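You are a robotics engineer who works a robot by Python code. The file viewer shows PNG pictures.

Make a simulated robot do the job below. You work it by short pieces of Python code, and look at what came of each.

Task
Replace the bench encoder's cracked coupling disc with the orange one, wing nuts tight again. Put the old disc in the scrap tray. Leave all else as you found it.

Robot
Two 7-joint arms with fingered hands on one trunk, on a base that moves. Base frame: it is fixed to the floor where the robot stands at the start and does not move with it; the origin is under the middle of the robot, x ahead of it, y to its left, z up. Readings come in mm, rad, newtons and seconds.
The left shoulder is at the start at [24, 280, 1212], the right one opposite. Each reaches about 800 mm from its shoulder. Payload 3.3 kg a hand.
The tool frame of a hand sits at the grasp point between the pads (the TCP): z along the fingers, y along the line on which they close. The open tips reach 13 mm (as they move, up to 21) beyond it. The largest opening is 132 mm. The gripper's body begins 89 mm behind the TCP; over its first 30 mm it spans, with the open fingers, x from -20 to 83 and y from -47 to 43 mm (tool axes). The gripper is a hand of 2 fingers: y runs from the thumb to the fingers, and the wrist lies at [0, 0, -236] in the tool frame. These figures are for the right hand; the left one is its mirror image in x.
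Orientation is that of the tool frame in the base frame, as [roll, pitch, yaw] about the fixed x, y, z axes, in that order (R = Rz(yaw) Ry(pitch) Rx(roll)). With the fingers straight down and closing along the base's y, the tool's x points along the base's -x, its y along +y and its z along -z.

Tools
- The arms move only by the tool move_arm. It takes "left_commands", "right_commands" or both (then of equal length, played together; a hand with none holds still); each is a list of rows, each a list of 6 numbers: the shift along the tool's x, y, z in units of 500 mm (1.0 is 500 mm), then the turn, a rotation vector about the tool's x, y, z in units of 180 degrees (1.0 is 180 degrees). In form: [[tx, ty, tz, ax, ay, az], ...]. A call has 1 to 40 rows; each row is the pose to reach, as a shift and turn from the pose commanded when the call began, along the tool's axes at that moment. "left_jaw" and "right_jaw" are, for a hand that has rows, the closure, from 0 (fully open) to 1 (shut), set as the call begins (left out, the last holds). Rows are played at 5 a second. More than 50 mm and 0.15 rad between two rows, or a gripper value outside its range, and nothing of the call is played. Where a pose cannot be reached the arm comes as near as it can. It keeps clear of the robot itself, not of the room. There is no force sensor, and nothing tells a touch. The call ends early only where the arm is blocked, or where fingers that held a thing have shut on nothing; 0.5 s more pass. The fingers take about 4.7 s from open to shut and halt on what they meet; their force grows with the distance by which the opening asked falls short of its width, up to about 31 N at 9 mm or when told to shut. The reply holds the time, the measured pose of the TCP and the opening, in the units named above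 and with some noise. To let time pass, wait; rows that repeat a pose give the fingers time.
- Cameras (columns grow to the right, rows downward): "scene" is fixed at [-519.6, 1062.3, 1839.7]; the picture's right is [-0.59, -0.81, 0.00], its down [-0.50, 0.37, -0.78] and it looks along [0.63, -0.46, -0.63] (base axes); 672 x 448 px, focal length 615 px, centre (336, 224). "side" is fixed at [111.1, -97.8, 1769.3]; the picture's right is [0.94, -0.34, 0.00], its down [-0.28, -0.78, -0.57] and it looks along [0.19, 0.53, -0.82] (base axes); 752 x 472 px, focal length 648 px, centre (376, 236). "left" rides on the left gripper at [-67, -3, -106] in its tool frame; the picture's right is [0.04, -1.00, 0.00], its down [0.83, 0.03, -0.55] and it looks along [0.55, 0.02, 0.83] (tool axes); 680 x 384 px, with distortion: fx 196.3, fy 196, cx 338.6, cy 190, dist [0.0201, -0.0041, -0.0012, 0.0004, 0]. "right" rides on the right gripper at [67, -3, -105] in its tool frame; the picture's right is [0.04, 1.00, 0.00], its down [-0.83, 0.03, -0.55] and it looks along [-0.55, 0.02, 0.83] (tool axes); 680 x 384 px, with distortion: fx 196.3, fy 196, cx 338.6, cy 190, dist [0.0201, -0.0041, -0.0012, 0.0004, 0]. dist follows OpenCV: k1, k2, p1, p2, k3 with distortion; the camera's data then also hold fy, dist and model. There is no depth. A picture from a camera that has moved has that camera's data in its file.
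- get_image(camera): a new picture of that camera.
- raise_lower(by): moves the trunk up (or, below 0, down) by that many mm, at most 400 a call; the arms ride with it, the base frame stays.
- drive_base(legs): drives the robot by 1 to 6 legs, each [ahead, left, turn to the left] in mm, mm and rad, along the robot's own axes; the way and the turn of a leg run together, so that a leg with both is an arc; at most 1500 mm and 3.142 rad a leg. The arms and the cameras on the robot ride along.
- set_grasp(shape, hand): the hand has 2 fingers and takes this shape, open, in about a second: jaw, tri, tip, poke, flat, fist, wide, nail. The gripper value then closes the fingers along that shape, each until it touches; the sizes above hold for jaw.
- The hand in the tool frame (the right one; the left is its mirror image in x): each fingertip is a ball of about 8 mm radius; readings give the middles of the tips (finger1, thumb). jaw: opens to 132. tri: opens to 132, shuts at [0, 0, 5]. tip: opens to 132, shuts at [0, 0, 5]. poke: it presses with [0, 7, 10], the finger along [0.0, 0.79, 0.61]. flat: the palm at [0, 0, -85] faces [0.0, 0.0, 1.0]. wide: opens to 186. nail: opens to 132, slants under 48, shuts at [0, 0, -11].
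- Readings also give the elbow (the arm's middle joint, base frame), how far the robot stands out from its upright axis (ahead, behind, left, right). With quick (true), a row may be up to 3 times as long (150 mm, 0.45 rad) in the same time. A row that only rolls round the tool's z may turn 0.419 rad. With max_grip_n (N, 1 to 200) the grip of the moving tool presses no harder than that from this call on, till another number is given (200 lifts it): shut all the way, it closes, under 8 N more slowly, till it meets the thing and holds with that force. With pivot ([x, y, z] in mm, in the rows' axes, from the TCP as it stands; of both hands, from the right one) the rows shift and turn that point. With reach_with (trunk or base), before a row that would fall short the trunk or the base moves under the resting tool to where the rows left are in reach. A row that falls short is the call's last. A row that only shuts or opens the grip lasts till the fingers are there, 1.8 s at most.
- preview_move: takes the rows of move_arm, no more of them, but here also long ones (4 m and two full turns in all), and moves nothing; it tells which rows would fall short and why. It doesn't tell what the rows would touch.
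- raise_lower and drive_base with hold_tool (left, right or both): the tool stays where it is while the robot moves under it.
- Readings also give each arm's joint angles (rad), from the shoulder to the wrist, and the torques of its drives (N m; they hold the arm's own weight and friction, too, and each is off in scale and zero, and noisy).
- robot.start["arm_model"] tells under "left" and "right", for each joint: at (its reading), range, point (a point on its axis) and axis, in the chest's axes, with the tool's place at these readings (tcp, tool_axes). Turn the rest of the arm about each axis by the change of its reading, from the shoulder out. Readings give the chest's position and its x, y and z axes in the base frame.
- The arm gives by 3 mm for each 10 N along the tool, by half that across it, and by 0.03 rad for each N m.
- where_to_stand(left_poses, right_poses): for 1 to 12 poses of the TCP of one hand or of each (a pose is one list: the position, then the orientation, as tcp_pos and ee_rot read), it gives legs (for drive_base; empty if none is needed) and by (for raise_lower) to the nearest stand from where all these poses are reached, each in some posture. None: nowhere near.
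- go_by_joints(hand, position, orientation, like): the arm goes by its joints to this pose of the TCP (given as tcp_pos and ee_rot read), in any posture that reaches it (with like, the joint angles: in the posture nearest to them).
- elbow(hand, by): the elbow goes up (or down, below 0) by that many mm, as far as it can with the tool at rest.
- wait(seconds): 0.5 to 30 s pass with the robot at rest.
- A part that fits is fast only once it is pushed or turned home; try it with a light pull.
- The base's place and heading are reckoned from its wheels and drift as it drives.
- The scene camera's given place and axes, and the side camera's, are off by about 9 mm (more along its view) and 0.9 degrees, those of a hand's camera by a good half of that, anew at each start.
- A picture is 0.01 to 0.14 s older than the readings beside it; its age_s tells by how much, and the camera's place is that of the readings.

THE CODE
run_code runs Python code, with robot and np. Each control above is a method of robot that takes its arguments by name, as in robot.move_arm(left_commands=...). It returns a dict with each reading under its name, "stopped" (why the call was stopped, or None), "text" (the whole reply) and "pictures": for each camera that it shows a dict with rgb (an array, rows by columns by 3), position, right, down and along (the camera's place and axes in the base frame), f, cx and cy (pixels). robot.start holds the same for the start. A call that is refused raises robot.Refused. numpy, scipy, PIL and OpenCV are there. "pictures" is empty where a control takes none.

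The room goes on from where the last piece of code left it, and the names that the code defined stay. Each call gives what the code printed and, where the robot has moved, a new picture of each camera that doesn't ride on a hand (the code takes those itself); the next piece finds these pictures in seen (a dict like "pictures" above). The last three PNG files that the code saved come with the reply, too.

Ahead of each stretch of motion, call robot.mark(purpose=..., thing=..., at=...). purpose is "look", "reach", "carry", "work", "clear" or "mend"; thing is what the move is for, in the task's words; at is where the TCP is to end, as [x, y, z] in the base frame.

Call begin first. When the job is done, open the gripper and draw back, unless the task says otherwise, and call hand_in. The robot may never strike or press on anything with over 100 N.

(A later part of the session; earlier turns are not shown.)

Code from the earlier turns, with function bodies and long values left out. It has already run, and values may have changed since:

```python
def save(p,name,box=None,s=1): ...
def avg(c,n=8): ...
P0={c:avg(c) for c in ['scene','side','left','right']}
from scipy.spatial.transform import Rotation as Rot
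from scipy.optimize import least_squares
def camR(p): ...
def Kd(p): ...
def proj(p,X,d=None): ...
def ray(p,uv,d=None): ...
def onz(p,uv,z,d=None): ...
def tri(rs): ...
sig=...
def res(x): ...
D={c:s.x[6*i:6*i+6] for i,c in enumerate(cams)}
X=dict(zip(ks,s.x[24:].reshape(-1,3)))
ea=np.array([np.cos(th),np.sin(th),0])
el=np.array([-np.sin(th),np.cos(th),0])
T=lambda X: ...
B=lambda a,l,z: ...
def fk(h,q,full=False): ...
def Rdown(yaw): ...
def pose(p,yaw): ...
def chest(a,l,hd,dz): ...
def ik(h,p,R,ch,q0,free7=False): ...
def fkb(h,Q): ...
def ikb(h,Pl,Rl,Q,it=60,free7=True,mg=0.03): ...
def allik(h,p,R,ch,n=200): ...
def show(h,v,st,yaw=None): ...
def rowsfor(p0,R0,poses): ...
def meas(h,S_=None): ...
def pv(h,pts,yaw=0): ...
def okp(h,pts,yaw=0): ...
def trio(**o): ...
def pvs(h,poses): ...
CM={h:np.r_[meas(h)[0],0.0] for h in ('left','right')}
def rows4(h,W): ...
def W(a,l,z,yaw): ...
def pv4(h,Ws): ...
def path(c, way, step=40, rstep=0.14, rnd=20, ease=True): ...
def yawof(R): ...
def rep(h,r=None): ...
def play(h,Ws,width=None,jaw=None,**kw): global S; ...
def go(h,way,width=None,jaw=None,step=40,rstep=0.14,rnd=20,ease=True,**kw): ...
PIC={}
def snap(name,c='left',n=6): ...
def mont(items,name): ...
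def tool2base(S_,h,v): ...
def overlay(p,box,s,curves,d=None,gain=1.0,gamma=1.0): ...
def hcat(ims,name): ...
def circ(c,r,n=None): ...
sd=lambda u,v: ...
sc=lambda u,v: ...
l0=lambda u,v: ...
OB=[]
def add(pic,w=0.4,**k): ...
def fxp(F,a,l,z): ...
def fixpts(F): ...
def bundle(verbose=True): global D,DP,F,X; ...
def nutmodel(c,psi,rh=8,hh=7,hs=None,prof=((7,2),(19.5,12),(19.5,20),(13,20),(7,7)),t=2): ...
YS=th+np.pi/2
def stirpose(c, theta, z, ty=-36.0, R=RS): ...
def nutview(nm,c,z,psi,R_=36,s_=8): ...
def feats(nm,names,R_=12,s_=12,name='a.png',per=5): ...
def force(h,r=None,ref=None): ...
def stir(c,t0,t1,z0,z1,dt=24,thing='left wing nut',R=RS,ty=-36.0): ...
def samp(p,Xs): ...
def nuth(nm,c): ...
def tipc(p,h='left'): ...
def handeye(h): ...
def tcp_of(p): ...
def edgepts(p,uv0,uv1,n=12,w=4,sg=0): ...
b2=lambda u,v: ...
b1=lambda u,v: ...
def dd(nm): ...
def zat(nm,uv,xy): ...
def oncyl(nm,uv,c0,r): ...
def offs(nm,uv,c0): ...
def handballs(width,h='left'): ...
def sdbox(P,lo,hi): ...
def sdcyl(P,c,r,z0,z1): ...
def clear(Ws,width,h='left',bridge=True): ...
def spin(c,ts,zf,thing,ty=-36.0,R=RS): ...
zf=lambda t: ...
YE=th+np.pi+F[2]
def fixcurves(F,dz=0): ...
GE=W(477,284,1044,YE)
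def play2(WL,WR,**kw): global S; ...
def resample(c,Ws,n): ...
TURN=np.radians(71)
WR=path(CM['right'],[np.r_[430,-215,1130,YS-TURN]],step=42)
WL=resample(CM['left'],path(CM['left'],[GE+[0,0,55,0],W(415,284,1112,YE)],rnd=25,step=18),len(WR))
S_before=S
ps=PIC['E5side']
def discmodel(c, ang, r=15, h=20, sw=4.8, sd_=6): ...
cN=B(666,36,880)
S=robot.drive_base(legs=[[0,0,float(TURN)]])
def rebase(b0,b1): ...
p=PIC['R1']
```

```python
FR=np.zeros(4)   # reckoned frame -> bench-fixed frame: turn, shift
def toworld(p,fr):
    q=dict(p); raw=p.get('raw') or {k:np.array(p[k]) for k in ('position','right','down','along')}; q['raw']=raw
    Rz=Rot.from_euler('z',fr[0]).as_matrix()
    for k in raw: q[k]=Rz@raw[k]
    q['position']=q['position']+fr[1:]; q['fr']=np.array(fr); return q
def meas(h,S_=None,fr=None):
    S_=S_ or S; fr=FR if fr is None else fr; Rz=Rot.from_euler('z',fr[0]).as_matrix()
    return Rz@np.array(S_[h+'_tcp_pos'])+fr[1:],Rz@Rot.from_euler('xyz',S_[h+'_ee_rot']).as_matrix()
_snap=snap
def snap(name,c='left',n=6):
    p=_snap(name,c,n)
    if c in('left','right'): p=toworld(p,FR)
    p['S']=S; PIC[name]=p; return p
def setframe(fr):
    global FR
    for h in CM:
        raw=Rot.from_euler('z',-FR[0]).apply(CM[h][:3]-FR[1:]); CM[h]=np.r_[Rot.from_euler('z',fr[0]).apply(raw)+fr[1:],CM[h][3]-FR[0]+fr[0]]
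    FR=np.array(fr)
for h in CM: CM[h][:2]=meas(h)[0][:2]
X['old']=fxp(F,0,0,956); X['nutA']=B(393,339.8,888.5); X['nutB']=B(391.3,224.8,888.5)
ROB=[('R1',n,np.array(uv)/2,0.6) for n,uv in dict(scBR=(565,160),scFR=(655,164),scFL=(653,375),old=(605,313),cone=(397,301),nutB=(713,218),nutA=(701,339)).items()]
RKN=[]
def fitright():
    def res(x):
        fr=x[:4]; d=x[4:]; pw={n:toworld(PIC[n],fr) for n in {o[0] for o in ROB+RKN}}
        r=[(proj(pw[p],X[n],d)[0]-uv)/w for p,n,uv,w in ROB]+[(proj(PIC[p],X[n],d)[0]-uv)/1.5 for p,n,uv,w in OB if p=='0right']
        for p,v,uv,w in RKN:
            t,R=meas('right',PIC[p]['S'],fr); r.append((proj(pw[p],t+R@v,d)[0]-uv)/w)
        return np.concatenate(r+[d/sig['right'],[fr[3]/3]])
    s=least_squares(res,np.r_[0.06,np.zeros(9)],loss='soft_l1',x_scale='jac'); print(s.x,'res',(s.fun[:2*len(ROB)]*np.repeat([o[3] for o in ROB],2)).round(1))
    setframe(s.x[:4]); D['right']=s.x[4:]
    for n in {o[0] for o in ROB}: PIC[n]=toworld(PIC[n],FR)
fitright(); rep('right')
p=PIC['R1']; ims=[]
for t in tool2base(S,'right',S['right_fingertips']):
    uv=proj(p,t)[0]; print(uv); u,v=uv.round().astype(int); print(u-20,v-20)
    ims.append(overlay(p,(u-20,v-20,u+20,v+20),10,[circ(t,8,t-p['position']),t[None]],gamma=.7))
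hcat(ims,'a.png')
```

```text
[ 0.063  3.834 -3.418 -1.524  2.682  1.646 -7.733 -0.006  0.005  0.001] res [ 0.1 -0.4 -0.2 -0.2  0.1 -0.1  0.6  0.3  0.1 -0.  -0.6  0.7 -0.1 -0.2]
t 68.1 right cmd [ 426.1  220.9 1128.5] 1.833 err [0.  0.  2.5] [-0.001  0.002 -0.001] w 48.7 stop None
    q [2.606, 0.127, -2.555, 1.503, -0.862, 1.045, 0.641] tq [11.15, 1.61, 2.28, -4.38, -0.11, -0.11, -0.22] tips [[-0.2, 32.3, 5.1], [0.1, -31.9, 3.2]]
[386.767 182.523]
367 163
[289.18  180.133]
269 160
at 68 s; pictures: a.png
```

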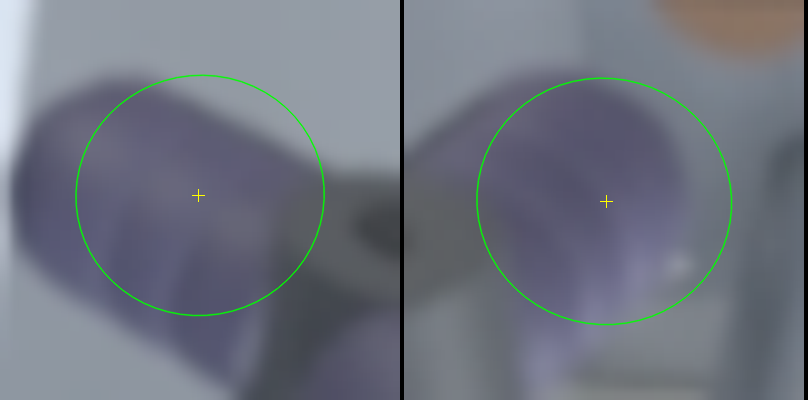

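```python
RKN+=[('R1',np.array([0,32.2,4.6]),np.array([380.6,182.5]),.8),('R1',np.array([0,-32.2,4.6]),np.array([284.9,179.4]),.8)]
fitright(); rep('right')
YR=YS+F[2]
Ws=path(CM['right'],[W(476,284,1050,YR),W(476,284,980,YR)],rnd=35,step=38); clear(Ws,48,'right',False); pv4('right',Ws)
def markw(purpose,thing,w): robot.mark(purpose=purpose,thing=thing,at=Rot.from_euler('z',-FR[0]).apply(np.array(w[:3])-FR[1:]).tolist())
markw('reach','cracked coupling disc',W(476,284,951,YR))
play('right',Ws)
p=snap('R2','right'); snap('R2side','side')
hcat([overlay(p,(200,30,480,300),4,discmodel(fxp(F,0,0,936),F[2])+fixcurves(F)[1:3]+[X[k][None] for k in ('scFL','scFR','scBL','scBR','nutA','nutB')],D['right'])],'a.png')
```

```text
[ 0.064  5.54  -3.776  1.885  2.436 -0.865 -4.633 -0.009  0.008  0.003] res [ 0.1 -0.5 -0.1 -0.3  0.1 -0.1  0.8  0.4 -0.2  0.1 -0.5  0.7 -0.1 -0.2]
t 68.1 right cmd [ 427.4  220.5 1131.9] 1.834 err [0.  0.  2.5] [-0.001  0.002 -0.001] w 48.7 stop None
    q [2.606, 0.127, -2.555, 1.503, -0.862, 1.045, 0.641] tq [11.15, 1.61, 2.28, -4.38, -0.11, -0.11, -0.22] tips [[-0.2, 32.3, 5.1], [0.1, -31.9, 3.2]]
{'board': 114.1, 'posts': 65.1, 'studs': 67.0, 'cone': 80.4, 'tray': 152.4}
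every row is in reach
t 69.8 right cmd [476. 284. 980.] 1.835 err [0.23 0.81 1.78] [ 0.     0.002 -0.002] w 48.7 stop None
    q [2.023, 0.108, -2.344, 1.047, -1.134, 0.721, 0.33] tq [15.38, 1.22, 3.18, -3.31, 0.02, -0.11, -0.19] tips [[-0.2, 32.3, 5.1], [0.1, -31.9, 3.2]]
at 70 s; pictures: scene, side, a.png
```

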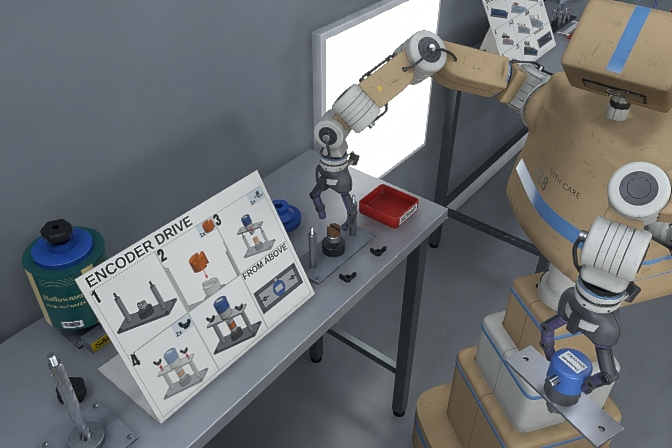

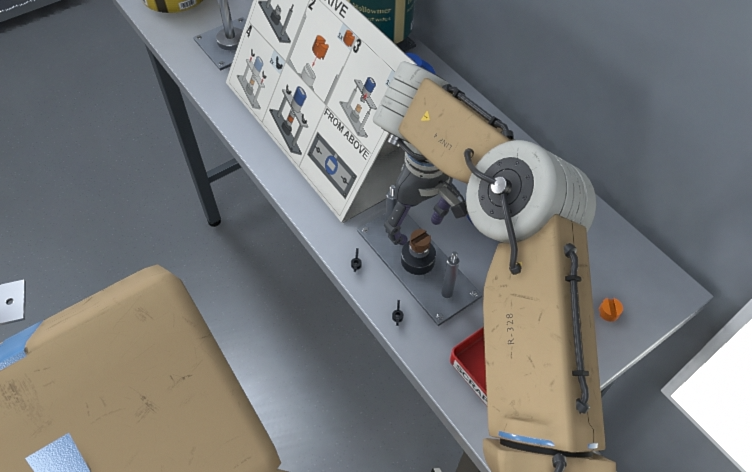

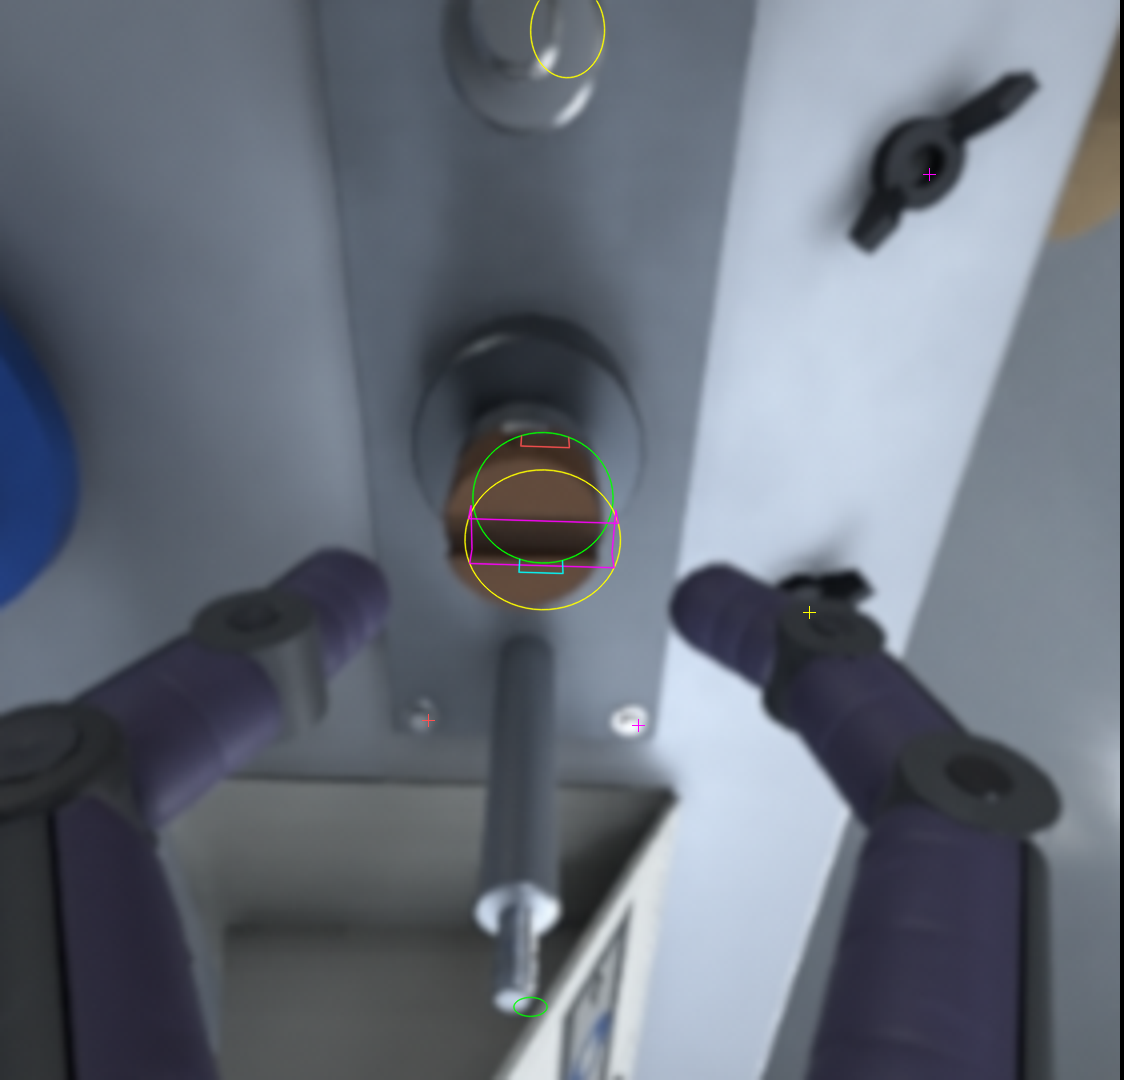

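```python
r2=lambda u,v:np.array([200+u/4,30+v/4])
ROB+=[('R2',n,r2(*uv),w) for n,uv,w in [('old',(524,535),.4),('studA',(512,1001),.4),('studB',(510,20),1.0),('scBL',(421,719),.5),('scFL',(630,723),.5),('nutB',(923,167),.7)]]
ROB+=[('R1','studA',np.array([605,423])/2,.8),('R1','studB',np.array([588,229])/2,1.0)]
fitright(); rep('right')
GO=W(476,284,948.5,YR)
go('right',[GO],step=20)
p=snap('R3','right'); snap('R3side','side'); snap('R3scene','scene')
hcat([overlay(p,(260,110,410,240),5,cs,D['right']) for cs in ([],discmodel(fxp(F,0,0,936),F[2]))],'a.png')
hcat([overlay(PIC['R3side'],(380,200,460,280),8,[]),overlay(PIC['R3scene'],(300,195,370,265),9,[])],'b.png')
```

```text
[  0.067   3.608  -1.391  -2.442   5.877  -0.258 -10.487  -0.006  -0.004   0.003] res [-0.4 -0.5 -0.8 -0.5 -0.1 -0.3  0.   0.1  0.2 -0.2 -1.   0.4 -0.3 -0.4  0.2  0.6 -0.1 -0.1  2.2 -0.6  0.2 -0.4  0.4 -0.  -1.6  0.4 -1.6  1.3 -2.3  0.7]
t 69.8 right cmd [474.1 287.9 975.7] 1.838 err [0.22 0.82 1.78] [ 0.     0.002 -0.002] w 48.7 stop None
    q [2.023, 0.108, -2.344, 1.047, -1.134, 0.721, 0.33] tq [15.38, 1.22, 3.18, -3.31, 0.02, -0.11, -0.19] tips [[-0.2, 32.3, 5.1], [0.1, -31.9, 3.2]]
t 70.8 right cmd [476.  284.  948.5] 1.835 err [1.32 1.19 2.06] [0.    0.002 0.001] w 48.7 stop None
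    q [1.953, 0.147, -2.278, 1.058, -1.155, 0.623, 0.314] tq [15.33, 1.01, 3.51, -3.06, -0.06, -0.09, -0.19] tips [[-0.2, 32.3, 5.1], [0.1, -31.9, 3.2]]
at 71 s; pictures: scene, side, a.png, b.png
```

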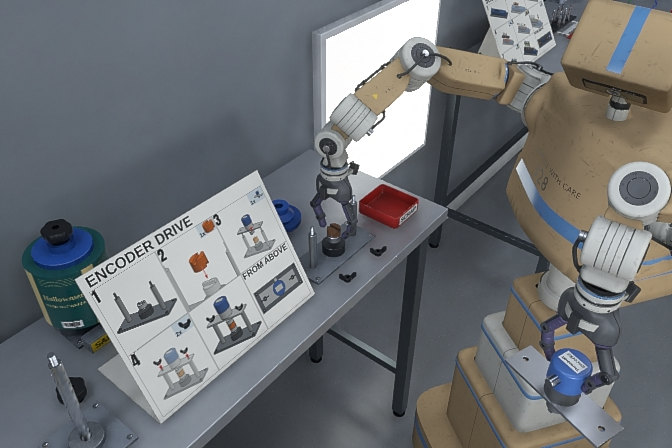

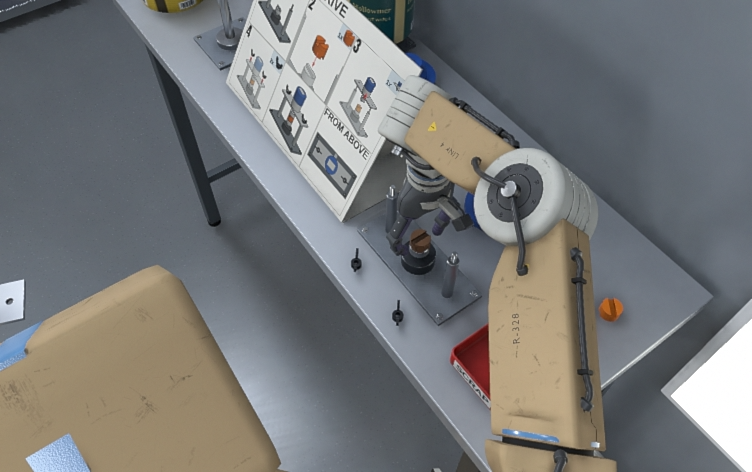

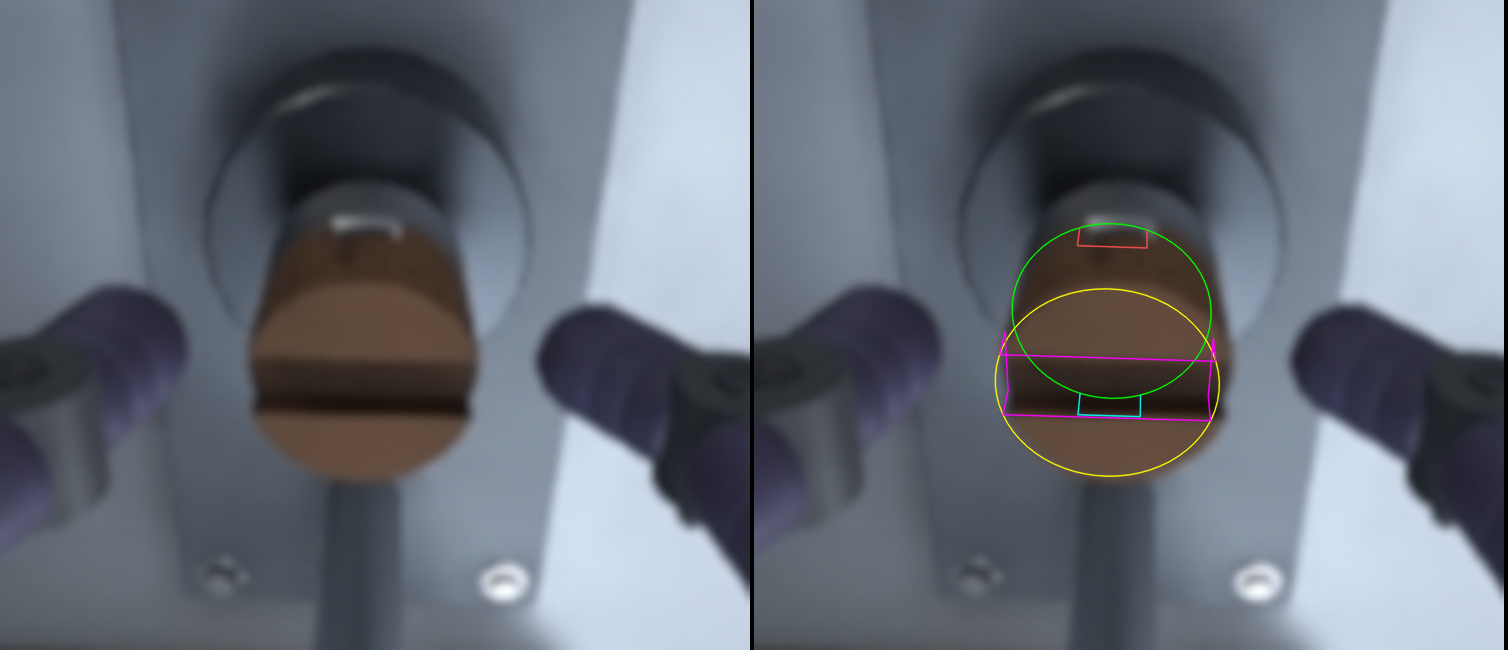

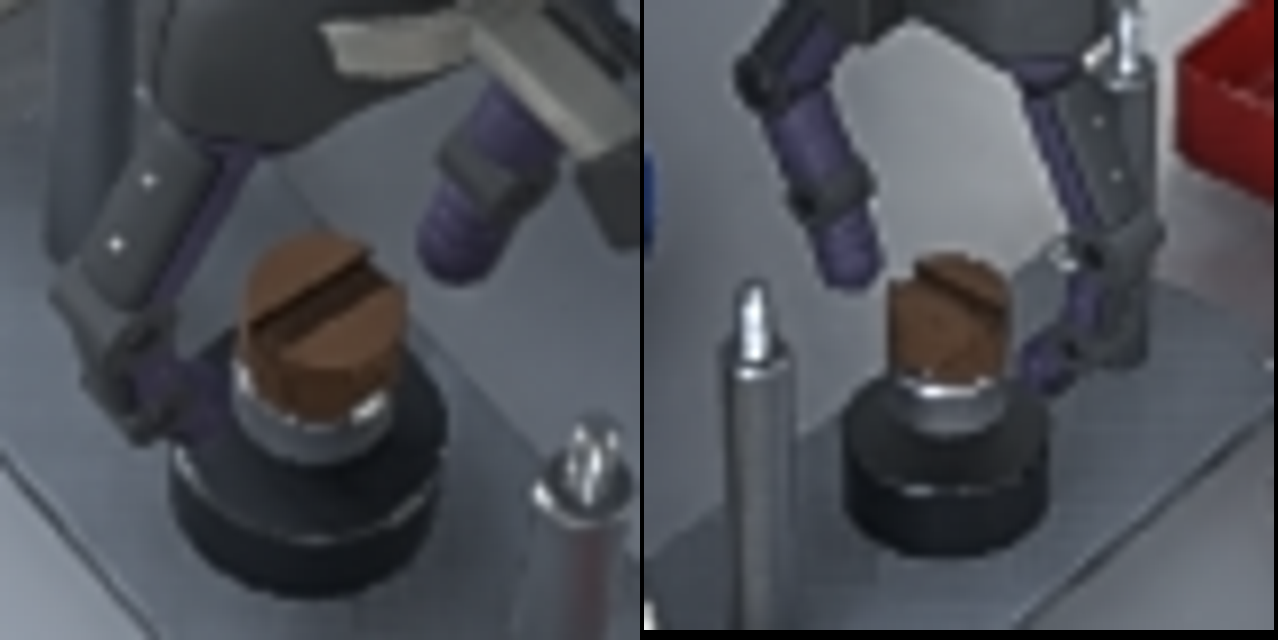

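```python
def tri2(us,uc): return T(tri([ray(P0['side'],us,D['side']),ray(P0['scene'],uc,D['scene'])]))
s3=lambda u,v:(380+u/8,200+v/8); c3=lambda u,v:(300+(u-644)/9,195+v/9)
print('thumb',tri2(s3(453,247),c3(849,260)),'finger',tri2(s3(193,405),c3(1050,362)),'disc top',tri2(s3(327,300),c3(950,290)))
print([T(t) for t in tool2base(S,'right',S['right_fingertips'])])
```

```text
thumb [508.409 282.472 951.137] finger [443.524 282.425 950.561] disc top [475.779 282.782 958.352]
[array([445.013, 285.616, 945.51 ]), array([509.212, 284.874, 947.307])]
at 71 s; pictures: none, as the robot has not moved
```

```python
ROB+=[('R3',n,np.array([260+u/5,110+v/5]),w) for n,(u,v),w in [('old',(363,387),.4),('scBL',(224,581),.5),('scFL',(504,585),.5)]]
RT=[('R3',B(476.0,283.6,953.1))]
def fitright():
    pn=sorted({o[0] for o in ROB+RKN})
    def res(x):
        fr=x[:4]; d=x[4:10]; e=dict(zip(pn,x[10:].reshape(-1,4))); pw={n:toworld(PIC[n],fr+np.r_[0,e[n][1:]]) for n in pn}
        r=[(proj(pw[p],X[n],d)[0]-uv)/w for p,n,uv,w in ROB]
        for p,v,uv,w in RKN:
            t,R=meas('right',PIC[p]['S'],fr+np.r_[0,e[p][1:]]); r.append((proj(pw[p],t+R@v,d)[0]-uv)/w)
        for p,t in RT: r.append((meas('right',PIC[p]['S'],fr+np.r_[0,e[p][1:]])[0]-t)/.6)
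        return np.concatenate(r+[d/sig['right'],[fr[3]/2],x[10:]/.8])
    s=least_squares(res,np.r_[0.06,np.zeros(9+4*len(pn))],x_scale='jac'); print(s.x,'res',(s.fun[:2*len(ROB)]*np.repeat([o[3] for o in ROB],2)).round(1))
    setframe(s.x[:4]); D['right']=s.x[4:10]
    for n in pn: PIC[n]=toworld(PIC[n],FR)
fitright(); rep('right'); R3cmd=CM['right'].copy()
GO=CM['right']+[0,0,-1.5,0]
play('right',[GO]*5,jaw=1,max_grip_n=12)
p=snap('R4','right')
if 24<S['right_width']<31:
    markw('carry','cracked coupling disc',W(465,70,900,YR))
    play('right',[GO+[0,0,z,0] for z in (4,12,30,55)])
p=snap('R5','right'); snap('R5side','side')
hcat([overlay(PIC[n],(260,90,410,240),5,[]) for n in ('R4','R5')],'a.png')
```

```text
[ 0.061  0.63  -1.59   0.973  3.748 -0.362 -5.834 -0.005 -0.003 -0.001  0.     0.23  -0.107  0.052 -0.    -0.78  -0.433  0.453 -0.     0.549  0.54  -0.35 ] res [ 0.1 -0.5 -0.3 -0.6  0.5 -0.2  0.6  0.1  0.8 -0.  -0.5  0.3  0.3 -0.4  0.1  0.5 -0.1  0.   1.1 -1.4  0.3 -0.3  0.5  0.  -1.6  0.1 -1.   1.4 -1.8  0.6 -0.
  0.1 -0.9 -0.3  0.1  0.3]
t 70.8 right cmd [474.7 281.9 951.9] 1.83 err [1.33 1.19 2.06] [0.    0.002 0.001] w 48.7 stop None
    q [1.953, 0.147, -2.278, 1.058, -1.155, 0.623, 0.314] tq [15.33, 1.01, 3.51, -3.06, -0.06, -0.09, -0.19] tips [[-0.2, 32.3, 5.1], [0.1, -31.9, 3.2]]
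t 72.4 right cmd [474.7 281.9 950.4] 1.83 err [0.13 1.34 2.36] [0.    0.002 0.001] w 29.2 stop None
    q [1.953, 0.148, -2.276, 1.063, -1.154, 0.618, 0.318] tq [15.14, 0.67, 3.4, -2.89, -0.05, -0.06, -0.2] tips [[-0.4, 21.2, 4.6], [0.3, -22.1, 3.9]]
t 74.5 right cmd [ 474.7  281.9 1005.4] 1.83 err [-1.04  0.67  2.96] [0.    0.002 0.001] w 29.2 stop None
    q [2.058, 0.11, -2.304, 1.009, -1.236, 0.742, 0.251] tq [15.11, 1.39, 3.41, -3.18, -0.1, -0.1, -0.17] tips [[-0.4, 21.2, 4.6], [0.3, -22.1, 3.9]]
at 74 s; pictures: scene, side, a.png
```

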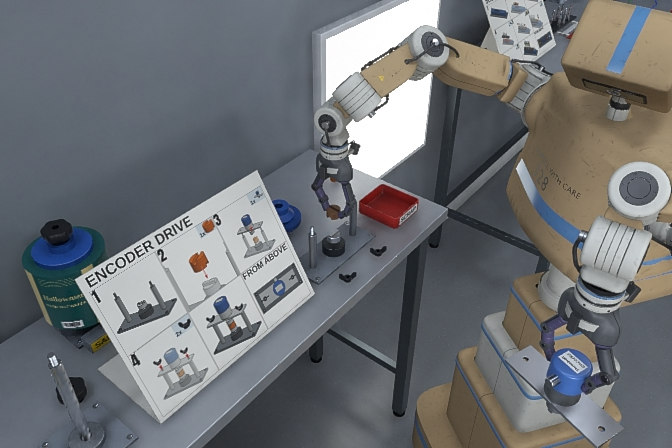

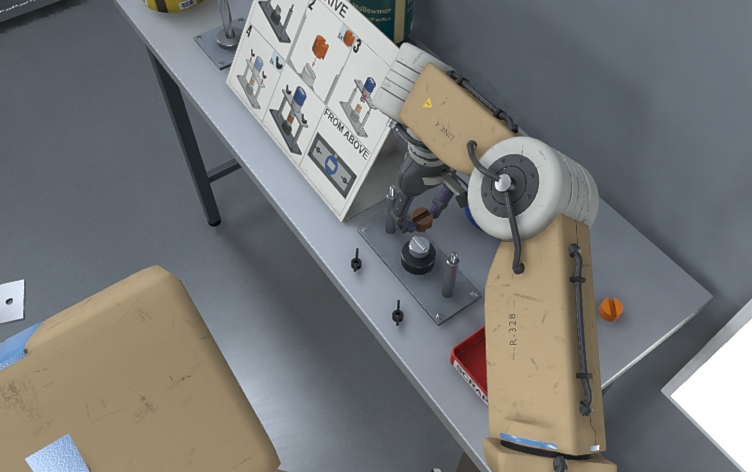

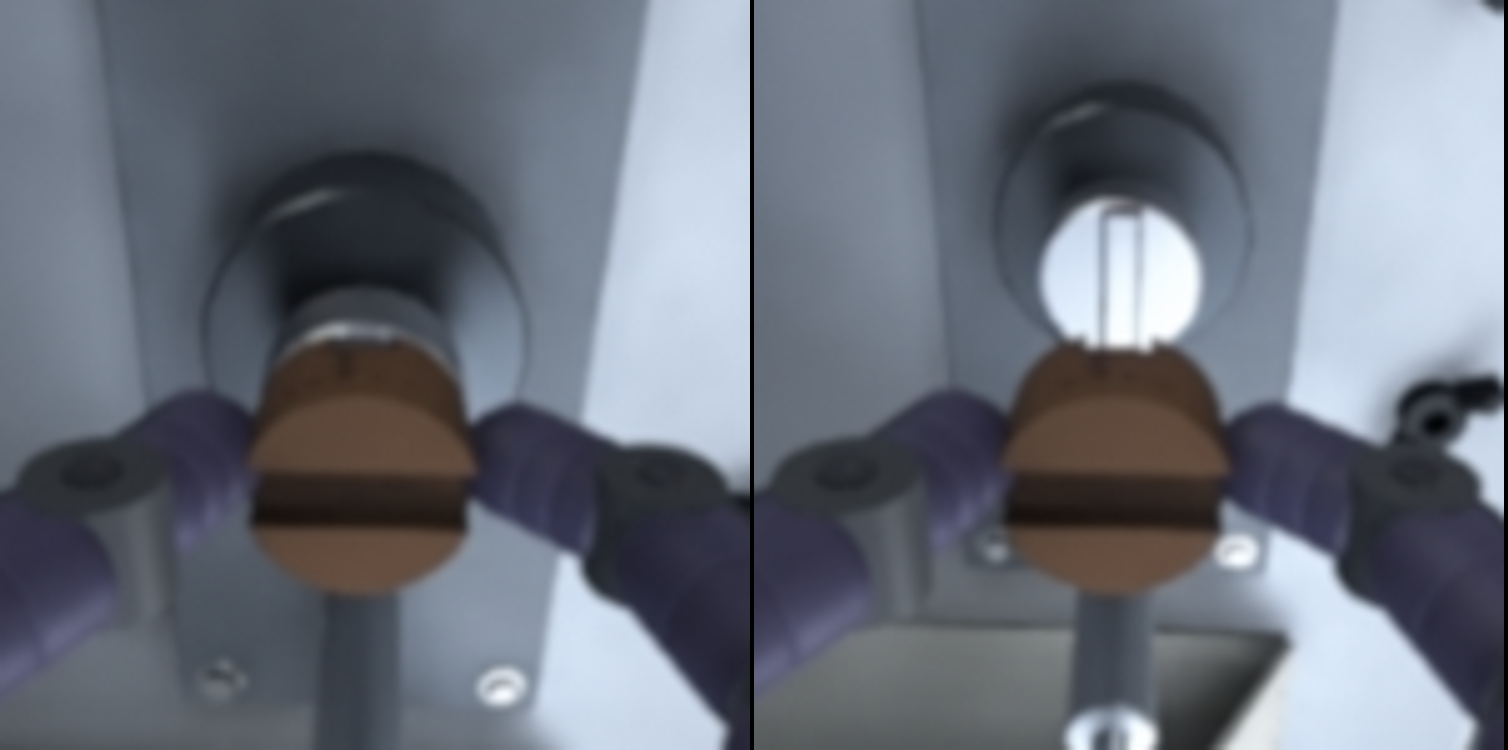

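```python
Ws=path(CM['right'],[W(475,275,1045,YR),W(468,130,1045,YR+0.35),W(466,70,975,YR+0.6),W(466,70,915,YR+0.7)],rnd=[20,50,40],step=40)+[W(466,70,z,YR+0.7) for z in (904,898)]
clear(Ws,30,'right',False); clear(Ws[-2:],48,'right',False); pv4('right',Ws); print([T(w[:3]).round().tolist() for w in Ws])
markw('carry','cracked coupling disc',Ws[-1])
play('right',Ws)
p=snap('R6','right'); save(p,'a.png',None,2)
```

```text
{'board': 129.8, 'posts': 47.3, 'studs': 29.6, 'cone': 115.4, 'tray': -25.0}
{'board': 307.8, 'posts': 90.1, 'studs': 94.1, 'cone': 165.1, 'tray': -25.0}
every row is in reach
[[475.0, 278.0, 1027.0], [474.0, 252.0, 1045.0], [472.0, 216.0, 1045.0], [470.0, 180.0, 1045.0], [469.0, 145.0, 1040.0], [467.0, 113.0, 1023.0], [467.0, 89.0, 997.0], [466.0, 73.0, 965.0], [466.0, 70.0, 929.0], [466.0, 70.0, 915.0], [466.0, 70.0, 904.0], [466.0, 70.0, 898.0]]
t 77.9 right cmd [466.  70. 898.] 2.535 err [ 0.01 -0.32  2.57] [-0.002  0.004 -0.001] w 29.3 stop None
    q [2.019, 0.881, -2.21, 2.112, -1.18, 0.079, -0.148] tq [9.24, -2.48, 4.74, -1.12, -0.04, -0.03, -0.25] tips [[-0.4, 21.2, 4.6], [0.3, -22.1, 3.9]]
at 78 s; pictures: scene, side, a.png
```

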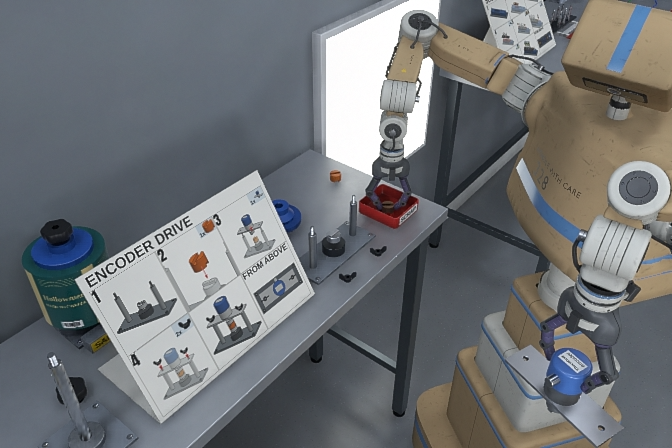

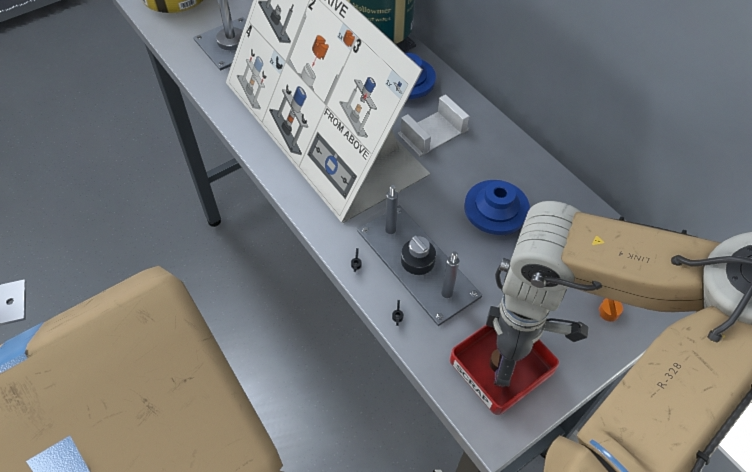

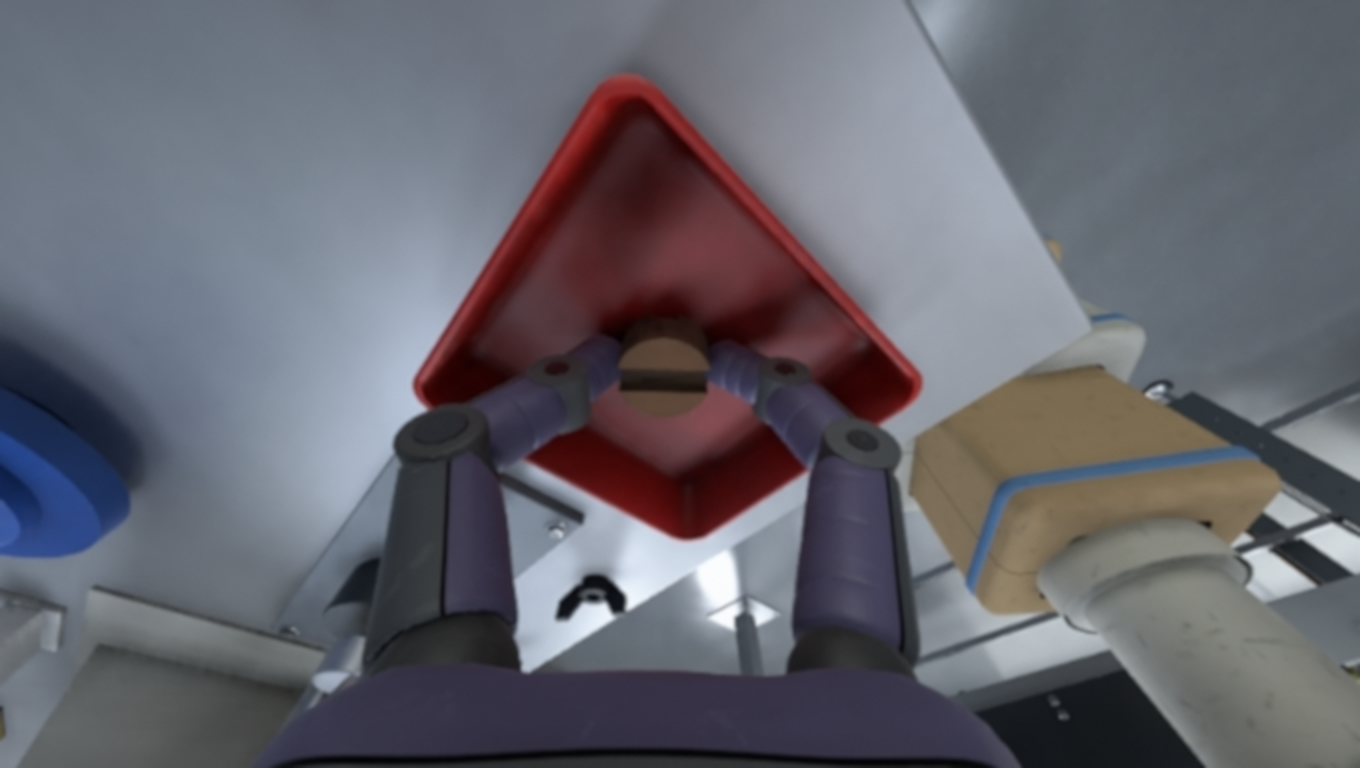

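```python
markw('clear','cracked coupling disc',CM['right'])
play('right',[CM['right']],width=48)
YN=YR+np.radians(53.5)
Ws=path(CM['right'],[W(466,70,955,YR+0.72),W(663,37,955,YN),W(663,37,922,YN)],rnd=[18,30],step=40); clear(Ws[3:],48,'right',False); pv4('right',Ws)
markw('reach','orange coupling disc',W(663,37,895,YN))
play('right',Ws)
p=snap('R7','right')
cN=B(664,38,880)
hcat([overlay(p,(270,100,400,220),5.5,cs,D['right']) for cs in ([],discmodel(cN,np.radians(53)))],'a.png')
```

```text
t 78.9 right cmd [466.  70. 898.] 2.535 err [-0.34  0.88  2.27] [-0.003  0.004 -0.001] w 49.7 stop None
    q [2.018, 0.88, -2.208, 2.112, -1.178, 0.079, -0.147] tq [9.53, -2.66, 4.94, -0.96, -0.04, -0.05, -0.21] tips [[0.0, 32.2, 4.6], [-0.2, -33.2, 4.2]]
{'board': 319.1, 'posts': 144.1, 'studs': 147.0, 'cone': 142.1, 'tray': 27.5}
every row is in reach
t 81.5 right cmd [663.  37. 922.] 2.769 err [-0.12  0.68  0.27] [-0.001  0.005 -0.004] w 49.9 stop None
    q [2.042, 0.897, -2.398, 1.244, -1.21, 0.408, -1.23] tq [11.4, -3.31, 4.54, -2.03, 0.0, -0.13, -0.18] tips [[0.0, 32.2, 4.6], [-0.2, -33.2, 4.2]]
at 81 s; pictures: scene, side, a.png
```

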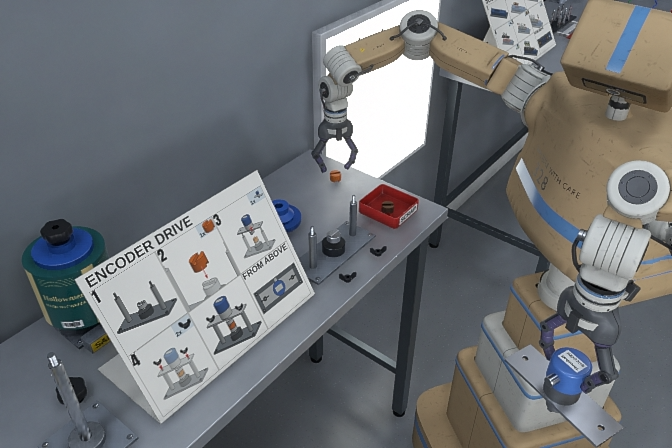

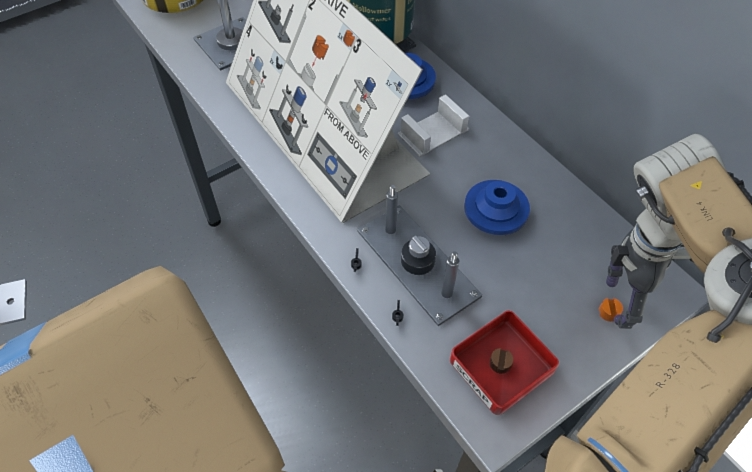

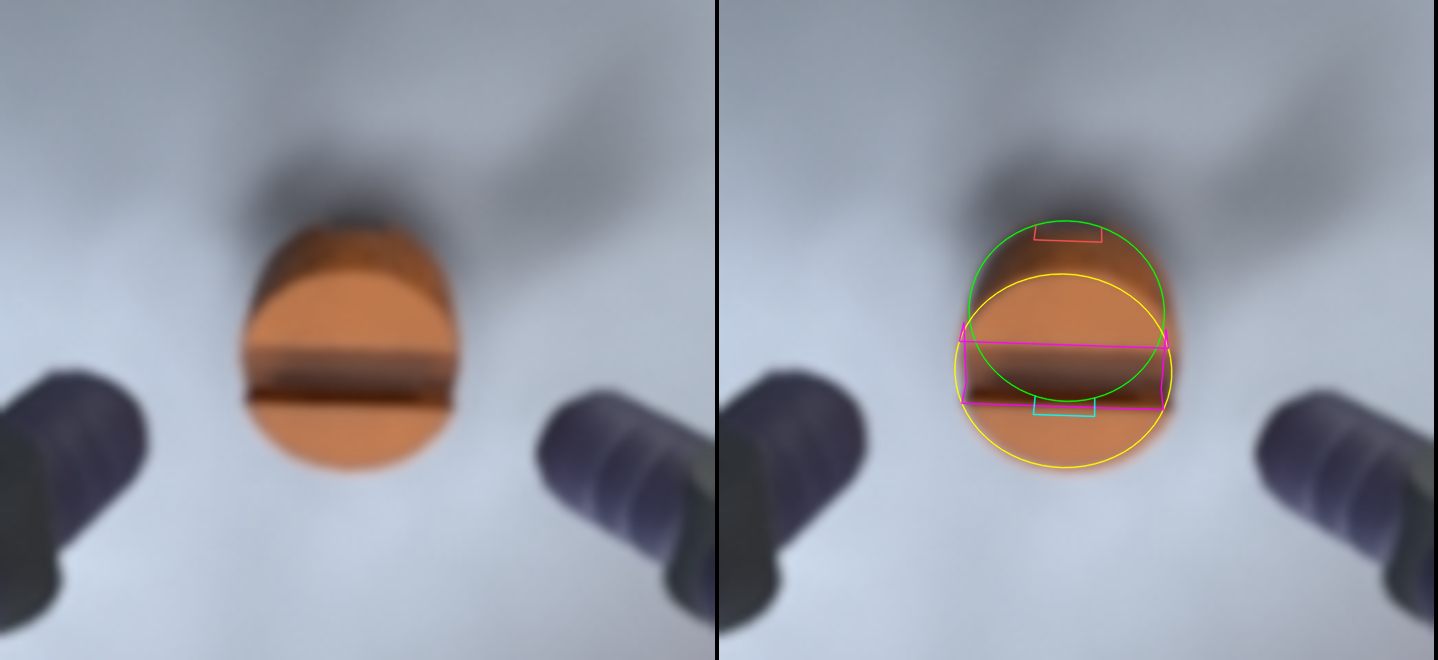

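```python
GN=W(663.6,36.4,895.5,YN+0.005)
go('right',[GN],step=18)
p=snap('R8','right')
hcat([overlay(PIC[n],(260,130,410,230),5,[]) for n in ('R4','R8')],'a.png')
```

```text
t 82.3 right cmd [663.6  36.4 895.5] 2.774 err [-1.85  0.8   2.57] [-0.004  0.001 -0.001] w 49.9 stop None
    q [1.925, 0.92, -2.292, 1.21, -1.213, 0.344, -1.267] tq [11.81, -2.35, 4.37, -1.91, 0.01, -0.14, -0.19] tips [[0.0, 32.2, 4.6], [-0.2, -33.2, 4.2]]
at 82 s; pictures: scene, side, a.png
```

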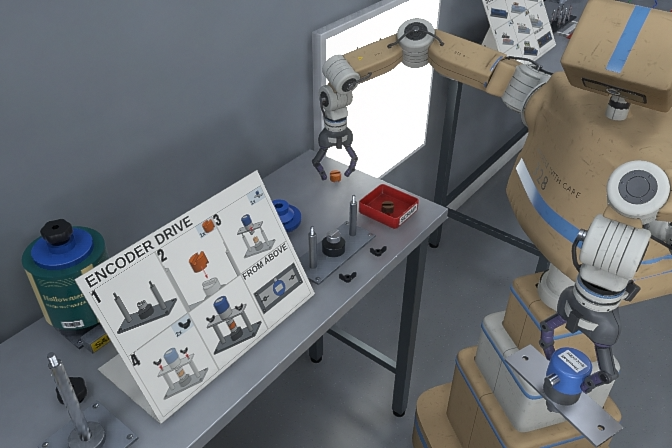

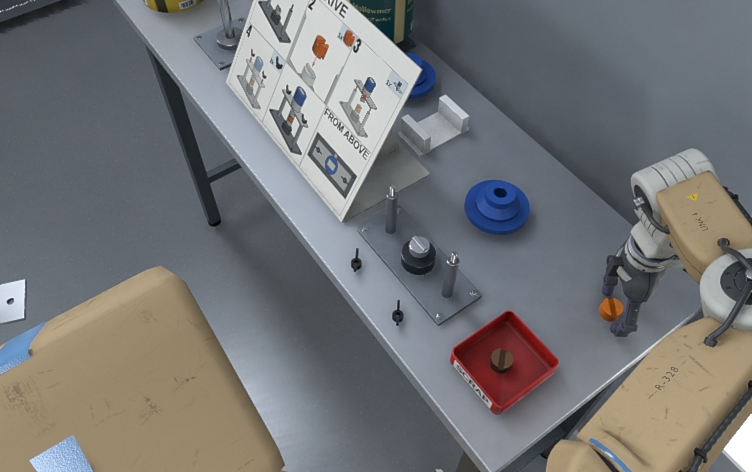

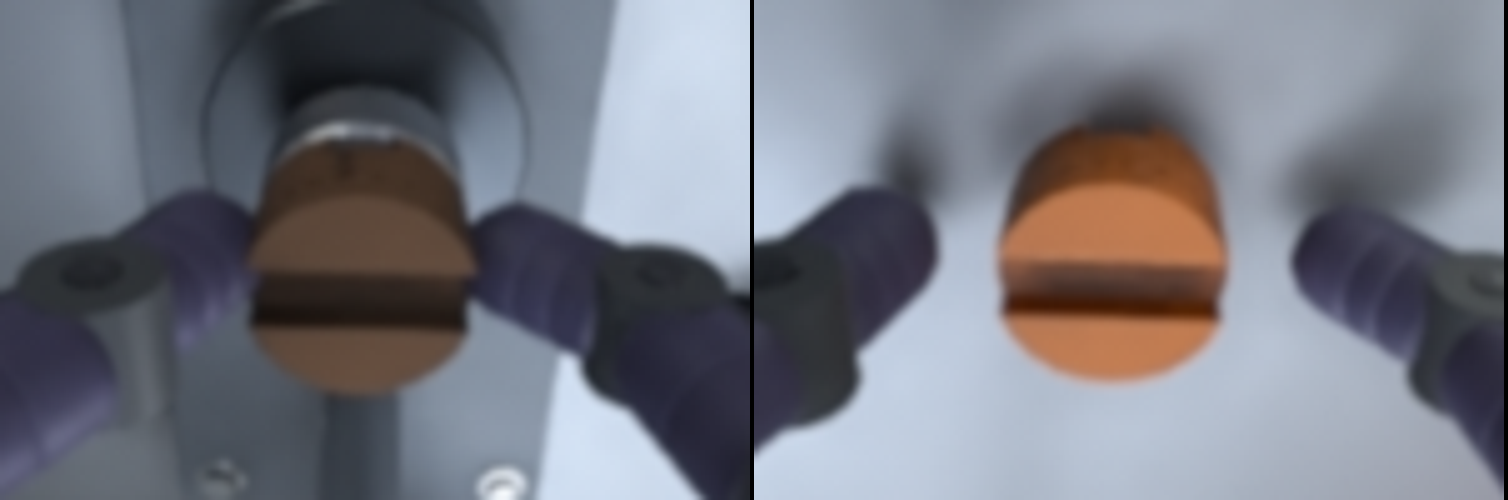

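```python
GN=W(664.0,36.3,894.2,YN)
play('right',[GN]*5,jaw=1,max_grip_n=12)
p=snap('R9','right')
hcat([overlay(PIC[n],(260,130,410,230),5,[]) for n in ('R5','R9')],'a.png')
Ws=path(CM['right'],[GN+[0,0,50,0],W(548,200,1010,YR+0.35),W(530,275,1010,YR+0.08),GO+[0,0,55,0],GO+[0,0,30,0]],rnd=[25,40,25,15],step=38); clear(Ws,30,'right',False); pv4('right',Ws); print([T(w[:3]).round().tolist() for w in Ws])
```

```text
t 83.8 right cmd [664.   36.3 894.2] 2.769 err [0.15 1.1  2.77] [-0.002  0.003  0.004] w 29.7 stop None
    q [1.922, 0.918, -2.292, 1.206, -1.208, 0.344, -1.267] tq [11.22, -3.01, 4.37, -2.09, 0.03, -0.06, -0.22] tips [[0.4, 20.8, 5.2], [-0.1, -22.1, 3.0]]
{'board': 113.7, 'posts': 33.8, 'studs': 25.2, 'cone': 66.0, 'tray': 70.4}
every row is in reach
[[664.0, 36.0, 916.0], [656.0, 48.0, 948.0], [636.0, 76.0, 960.0], [616.0, 104.0, 971.0], [596.0, 132.0, 983.0], [576.0, 161.0, 994.0], [557.0, 190.0, 1004.0], [543.0, 223.0, 1009.0], [533.0, 258.0, 1010.0], [505.0, 278.0, 1008.0], [475.0, 282.0, 995.0], [475.0, 282.0, 980.0]]
at 84 s; pictures: scene, side, a.png
```

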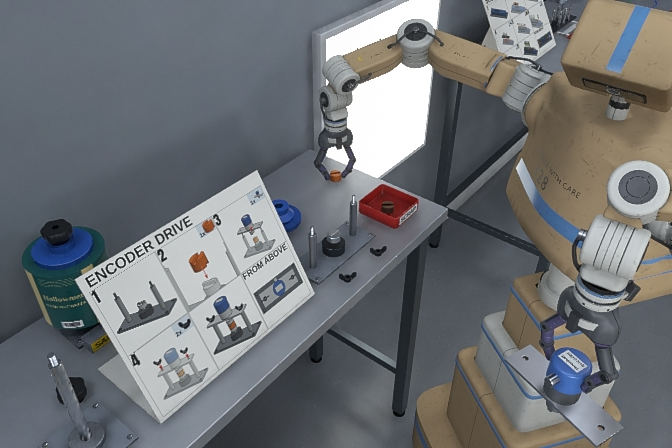

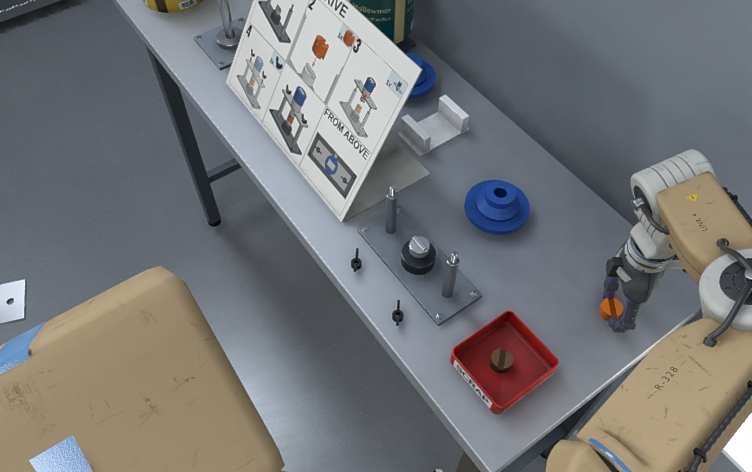

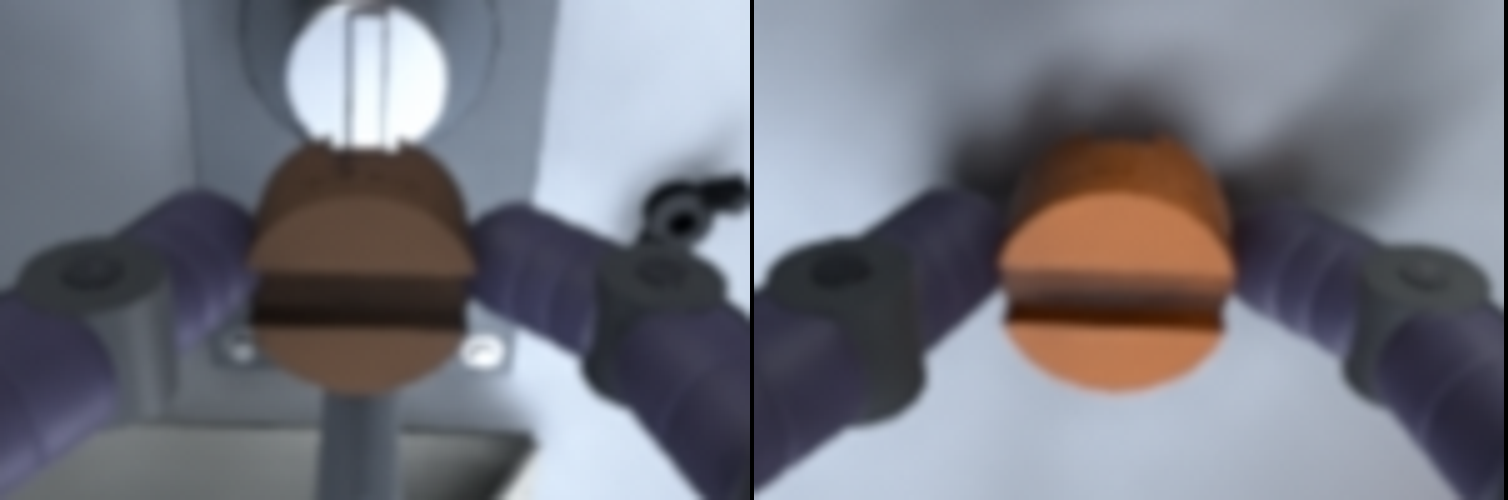

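```python
markw('carry','orange coupling disc',GO)
play('right',[GN+[0,0,8,0]]+Ws+[GO+[0,0,17,0],GO+[0,0,9,0]])
p=snap('R10','right'); snap('R10side','side'); snap('R10scene','scene')
def hubmodel():
    c=fxp(F,0,0,935.7); return [circ(c,15.3),circ(fxp(F,0,0,911),27.4),np.array([fxp(F,i*4.2,j*14.6,941) for i,j in ((1,1),(1,-1),(-1,-1),(-1,1),(1,1))])]
hcat([overlay(PIC[n],(290,110,380,220),8,[],gamma=.75) for n in ('R4','R10')],'a.png')
hcat([overlay(PIC['R10side'],(380,200,460,280),8,[]),overlay(PIC['R10scene'],(300,195,370,265),9,[])],'b.png')
```

```text
t 87.9 right cmd [474.7 281.9 959.4] 1.83 err [-0.22  1.11  2.76] [0.002 0.003 0.002] w 28.9 stop None
    q [1.929, 0.155, -2.183, 1.004, -1.265, 0.576, 0.23] tq [15.59, 0.66, 3.64, -2.68, -0.07, -0.07, -0.24] tips [[0.1, 21.7, 5.2], [0.0, -20.7, 3.6]]
at 88 s; pictures: scene, side, a.png, b.png
```

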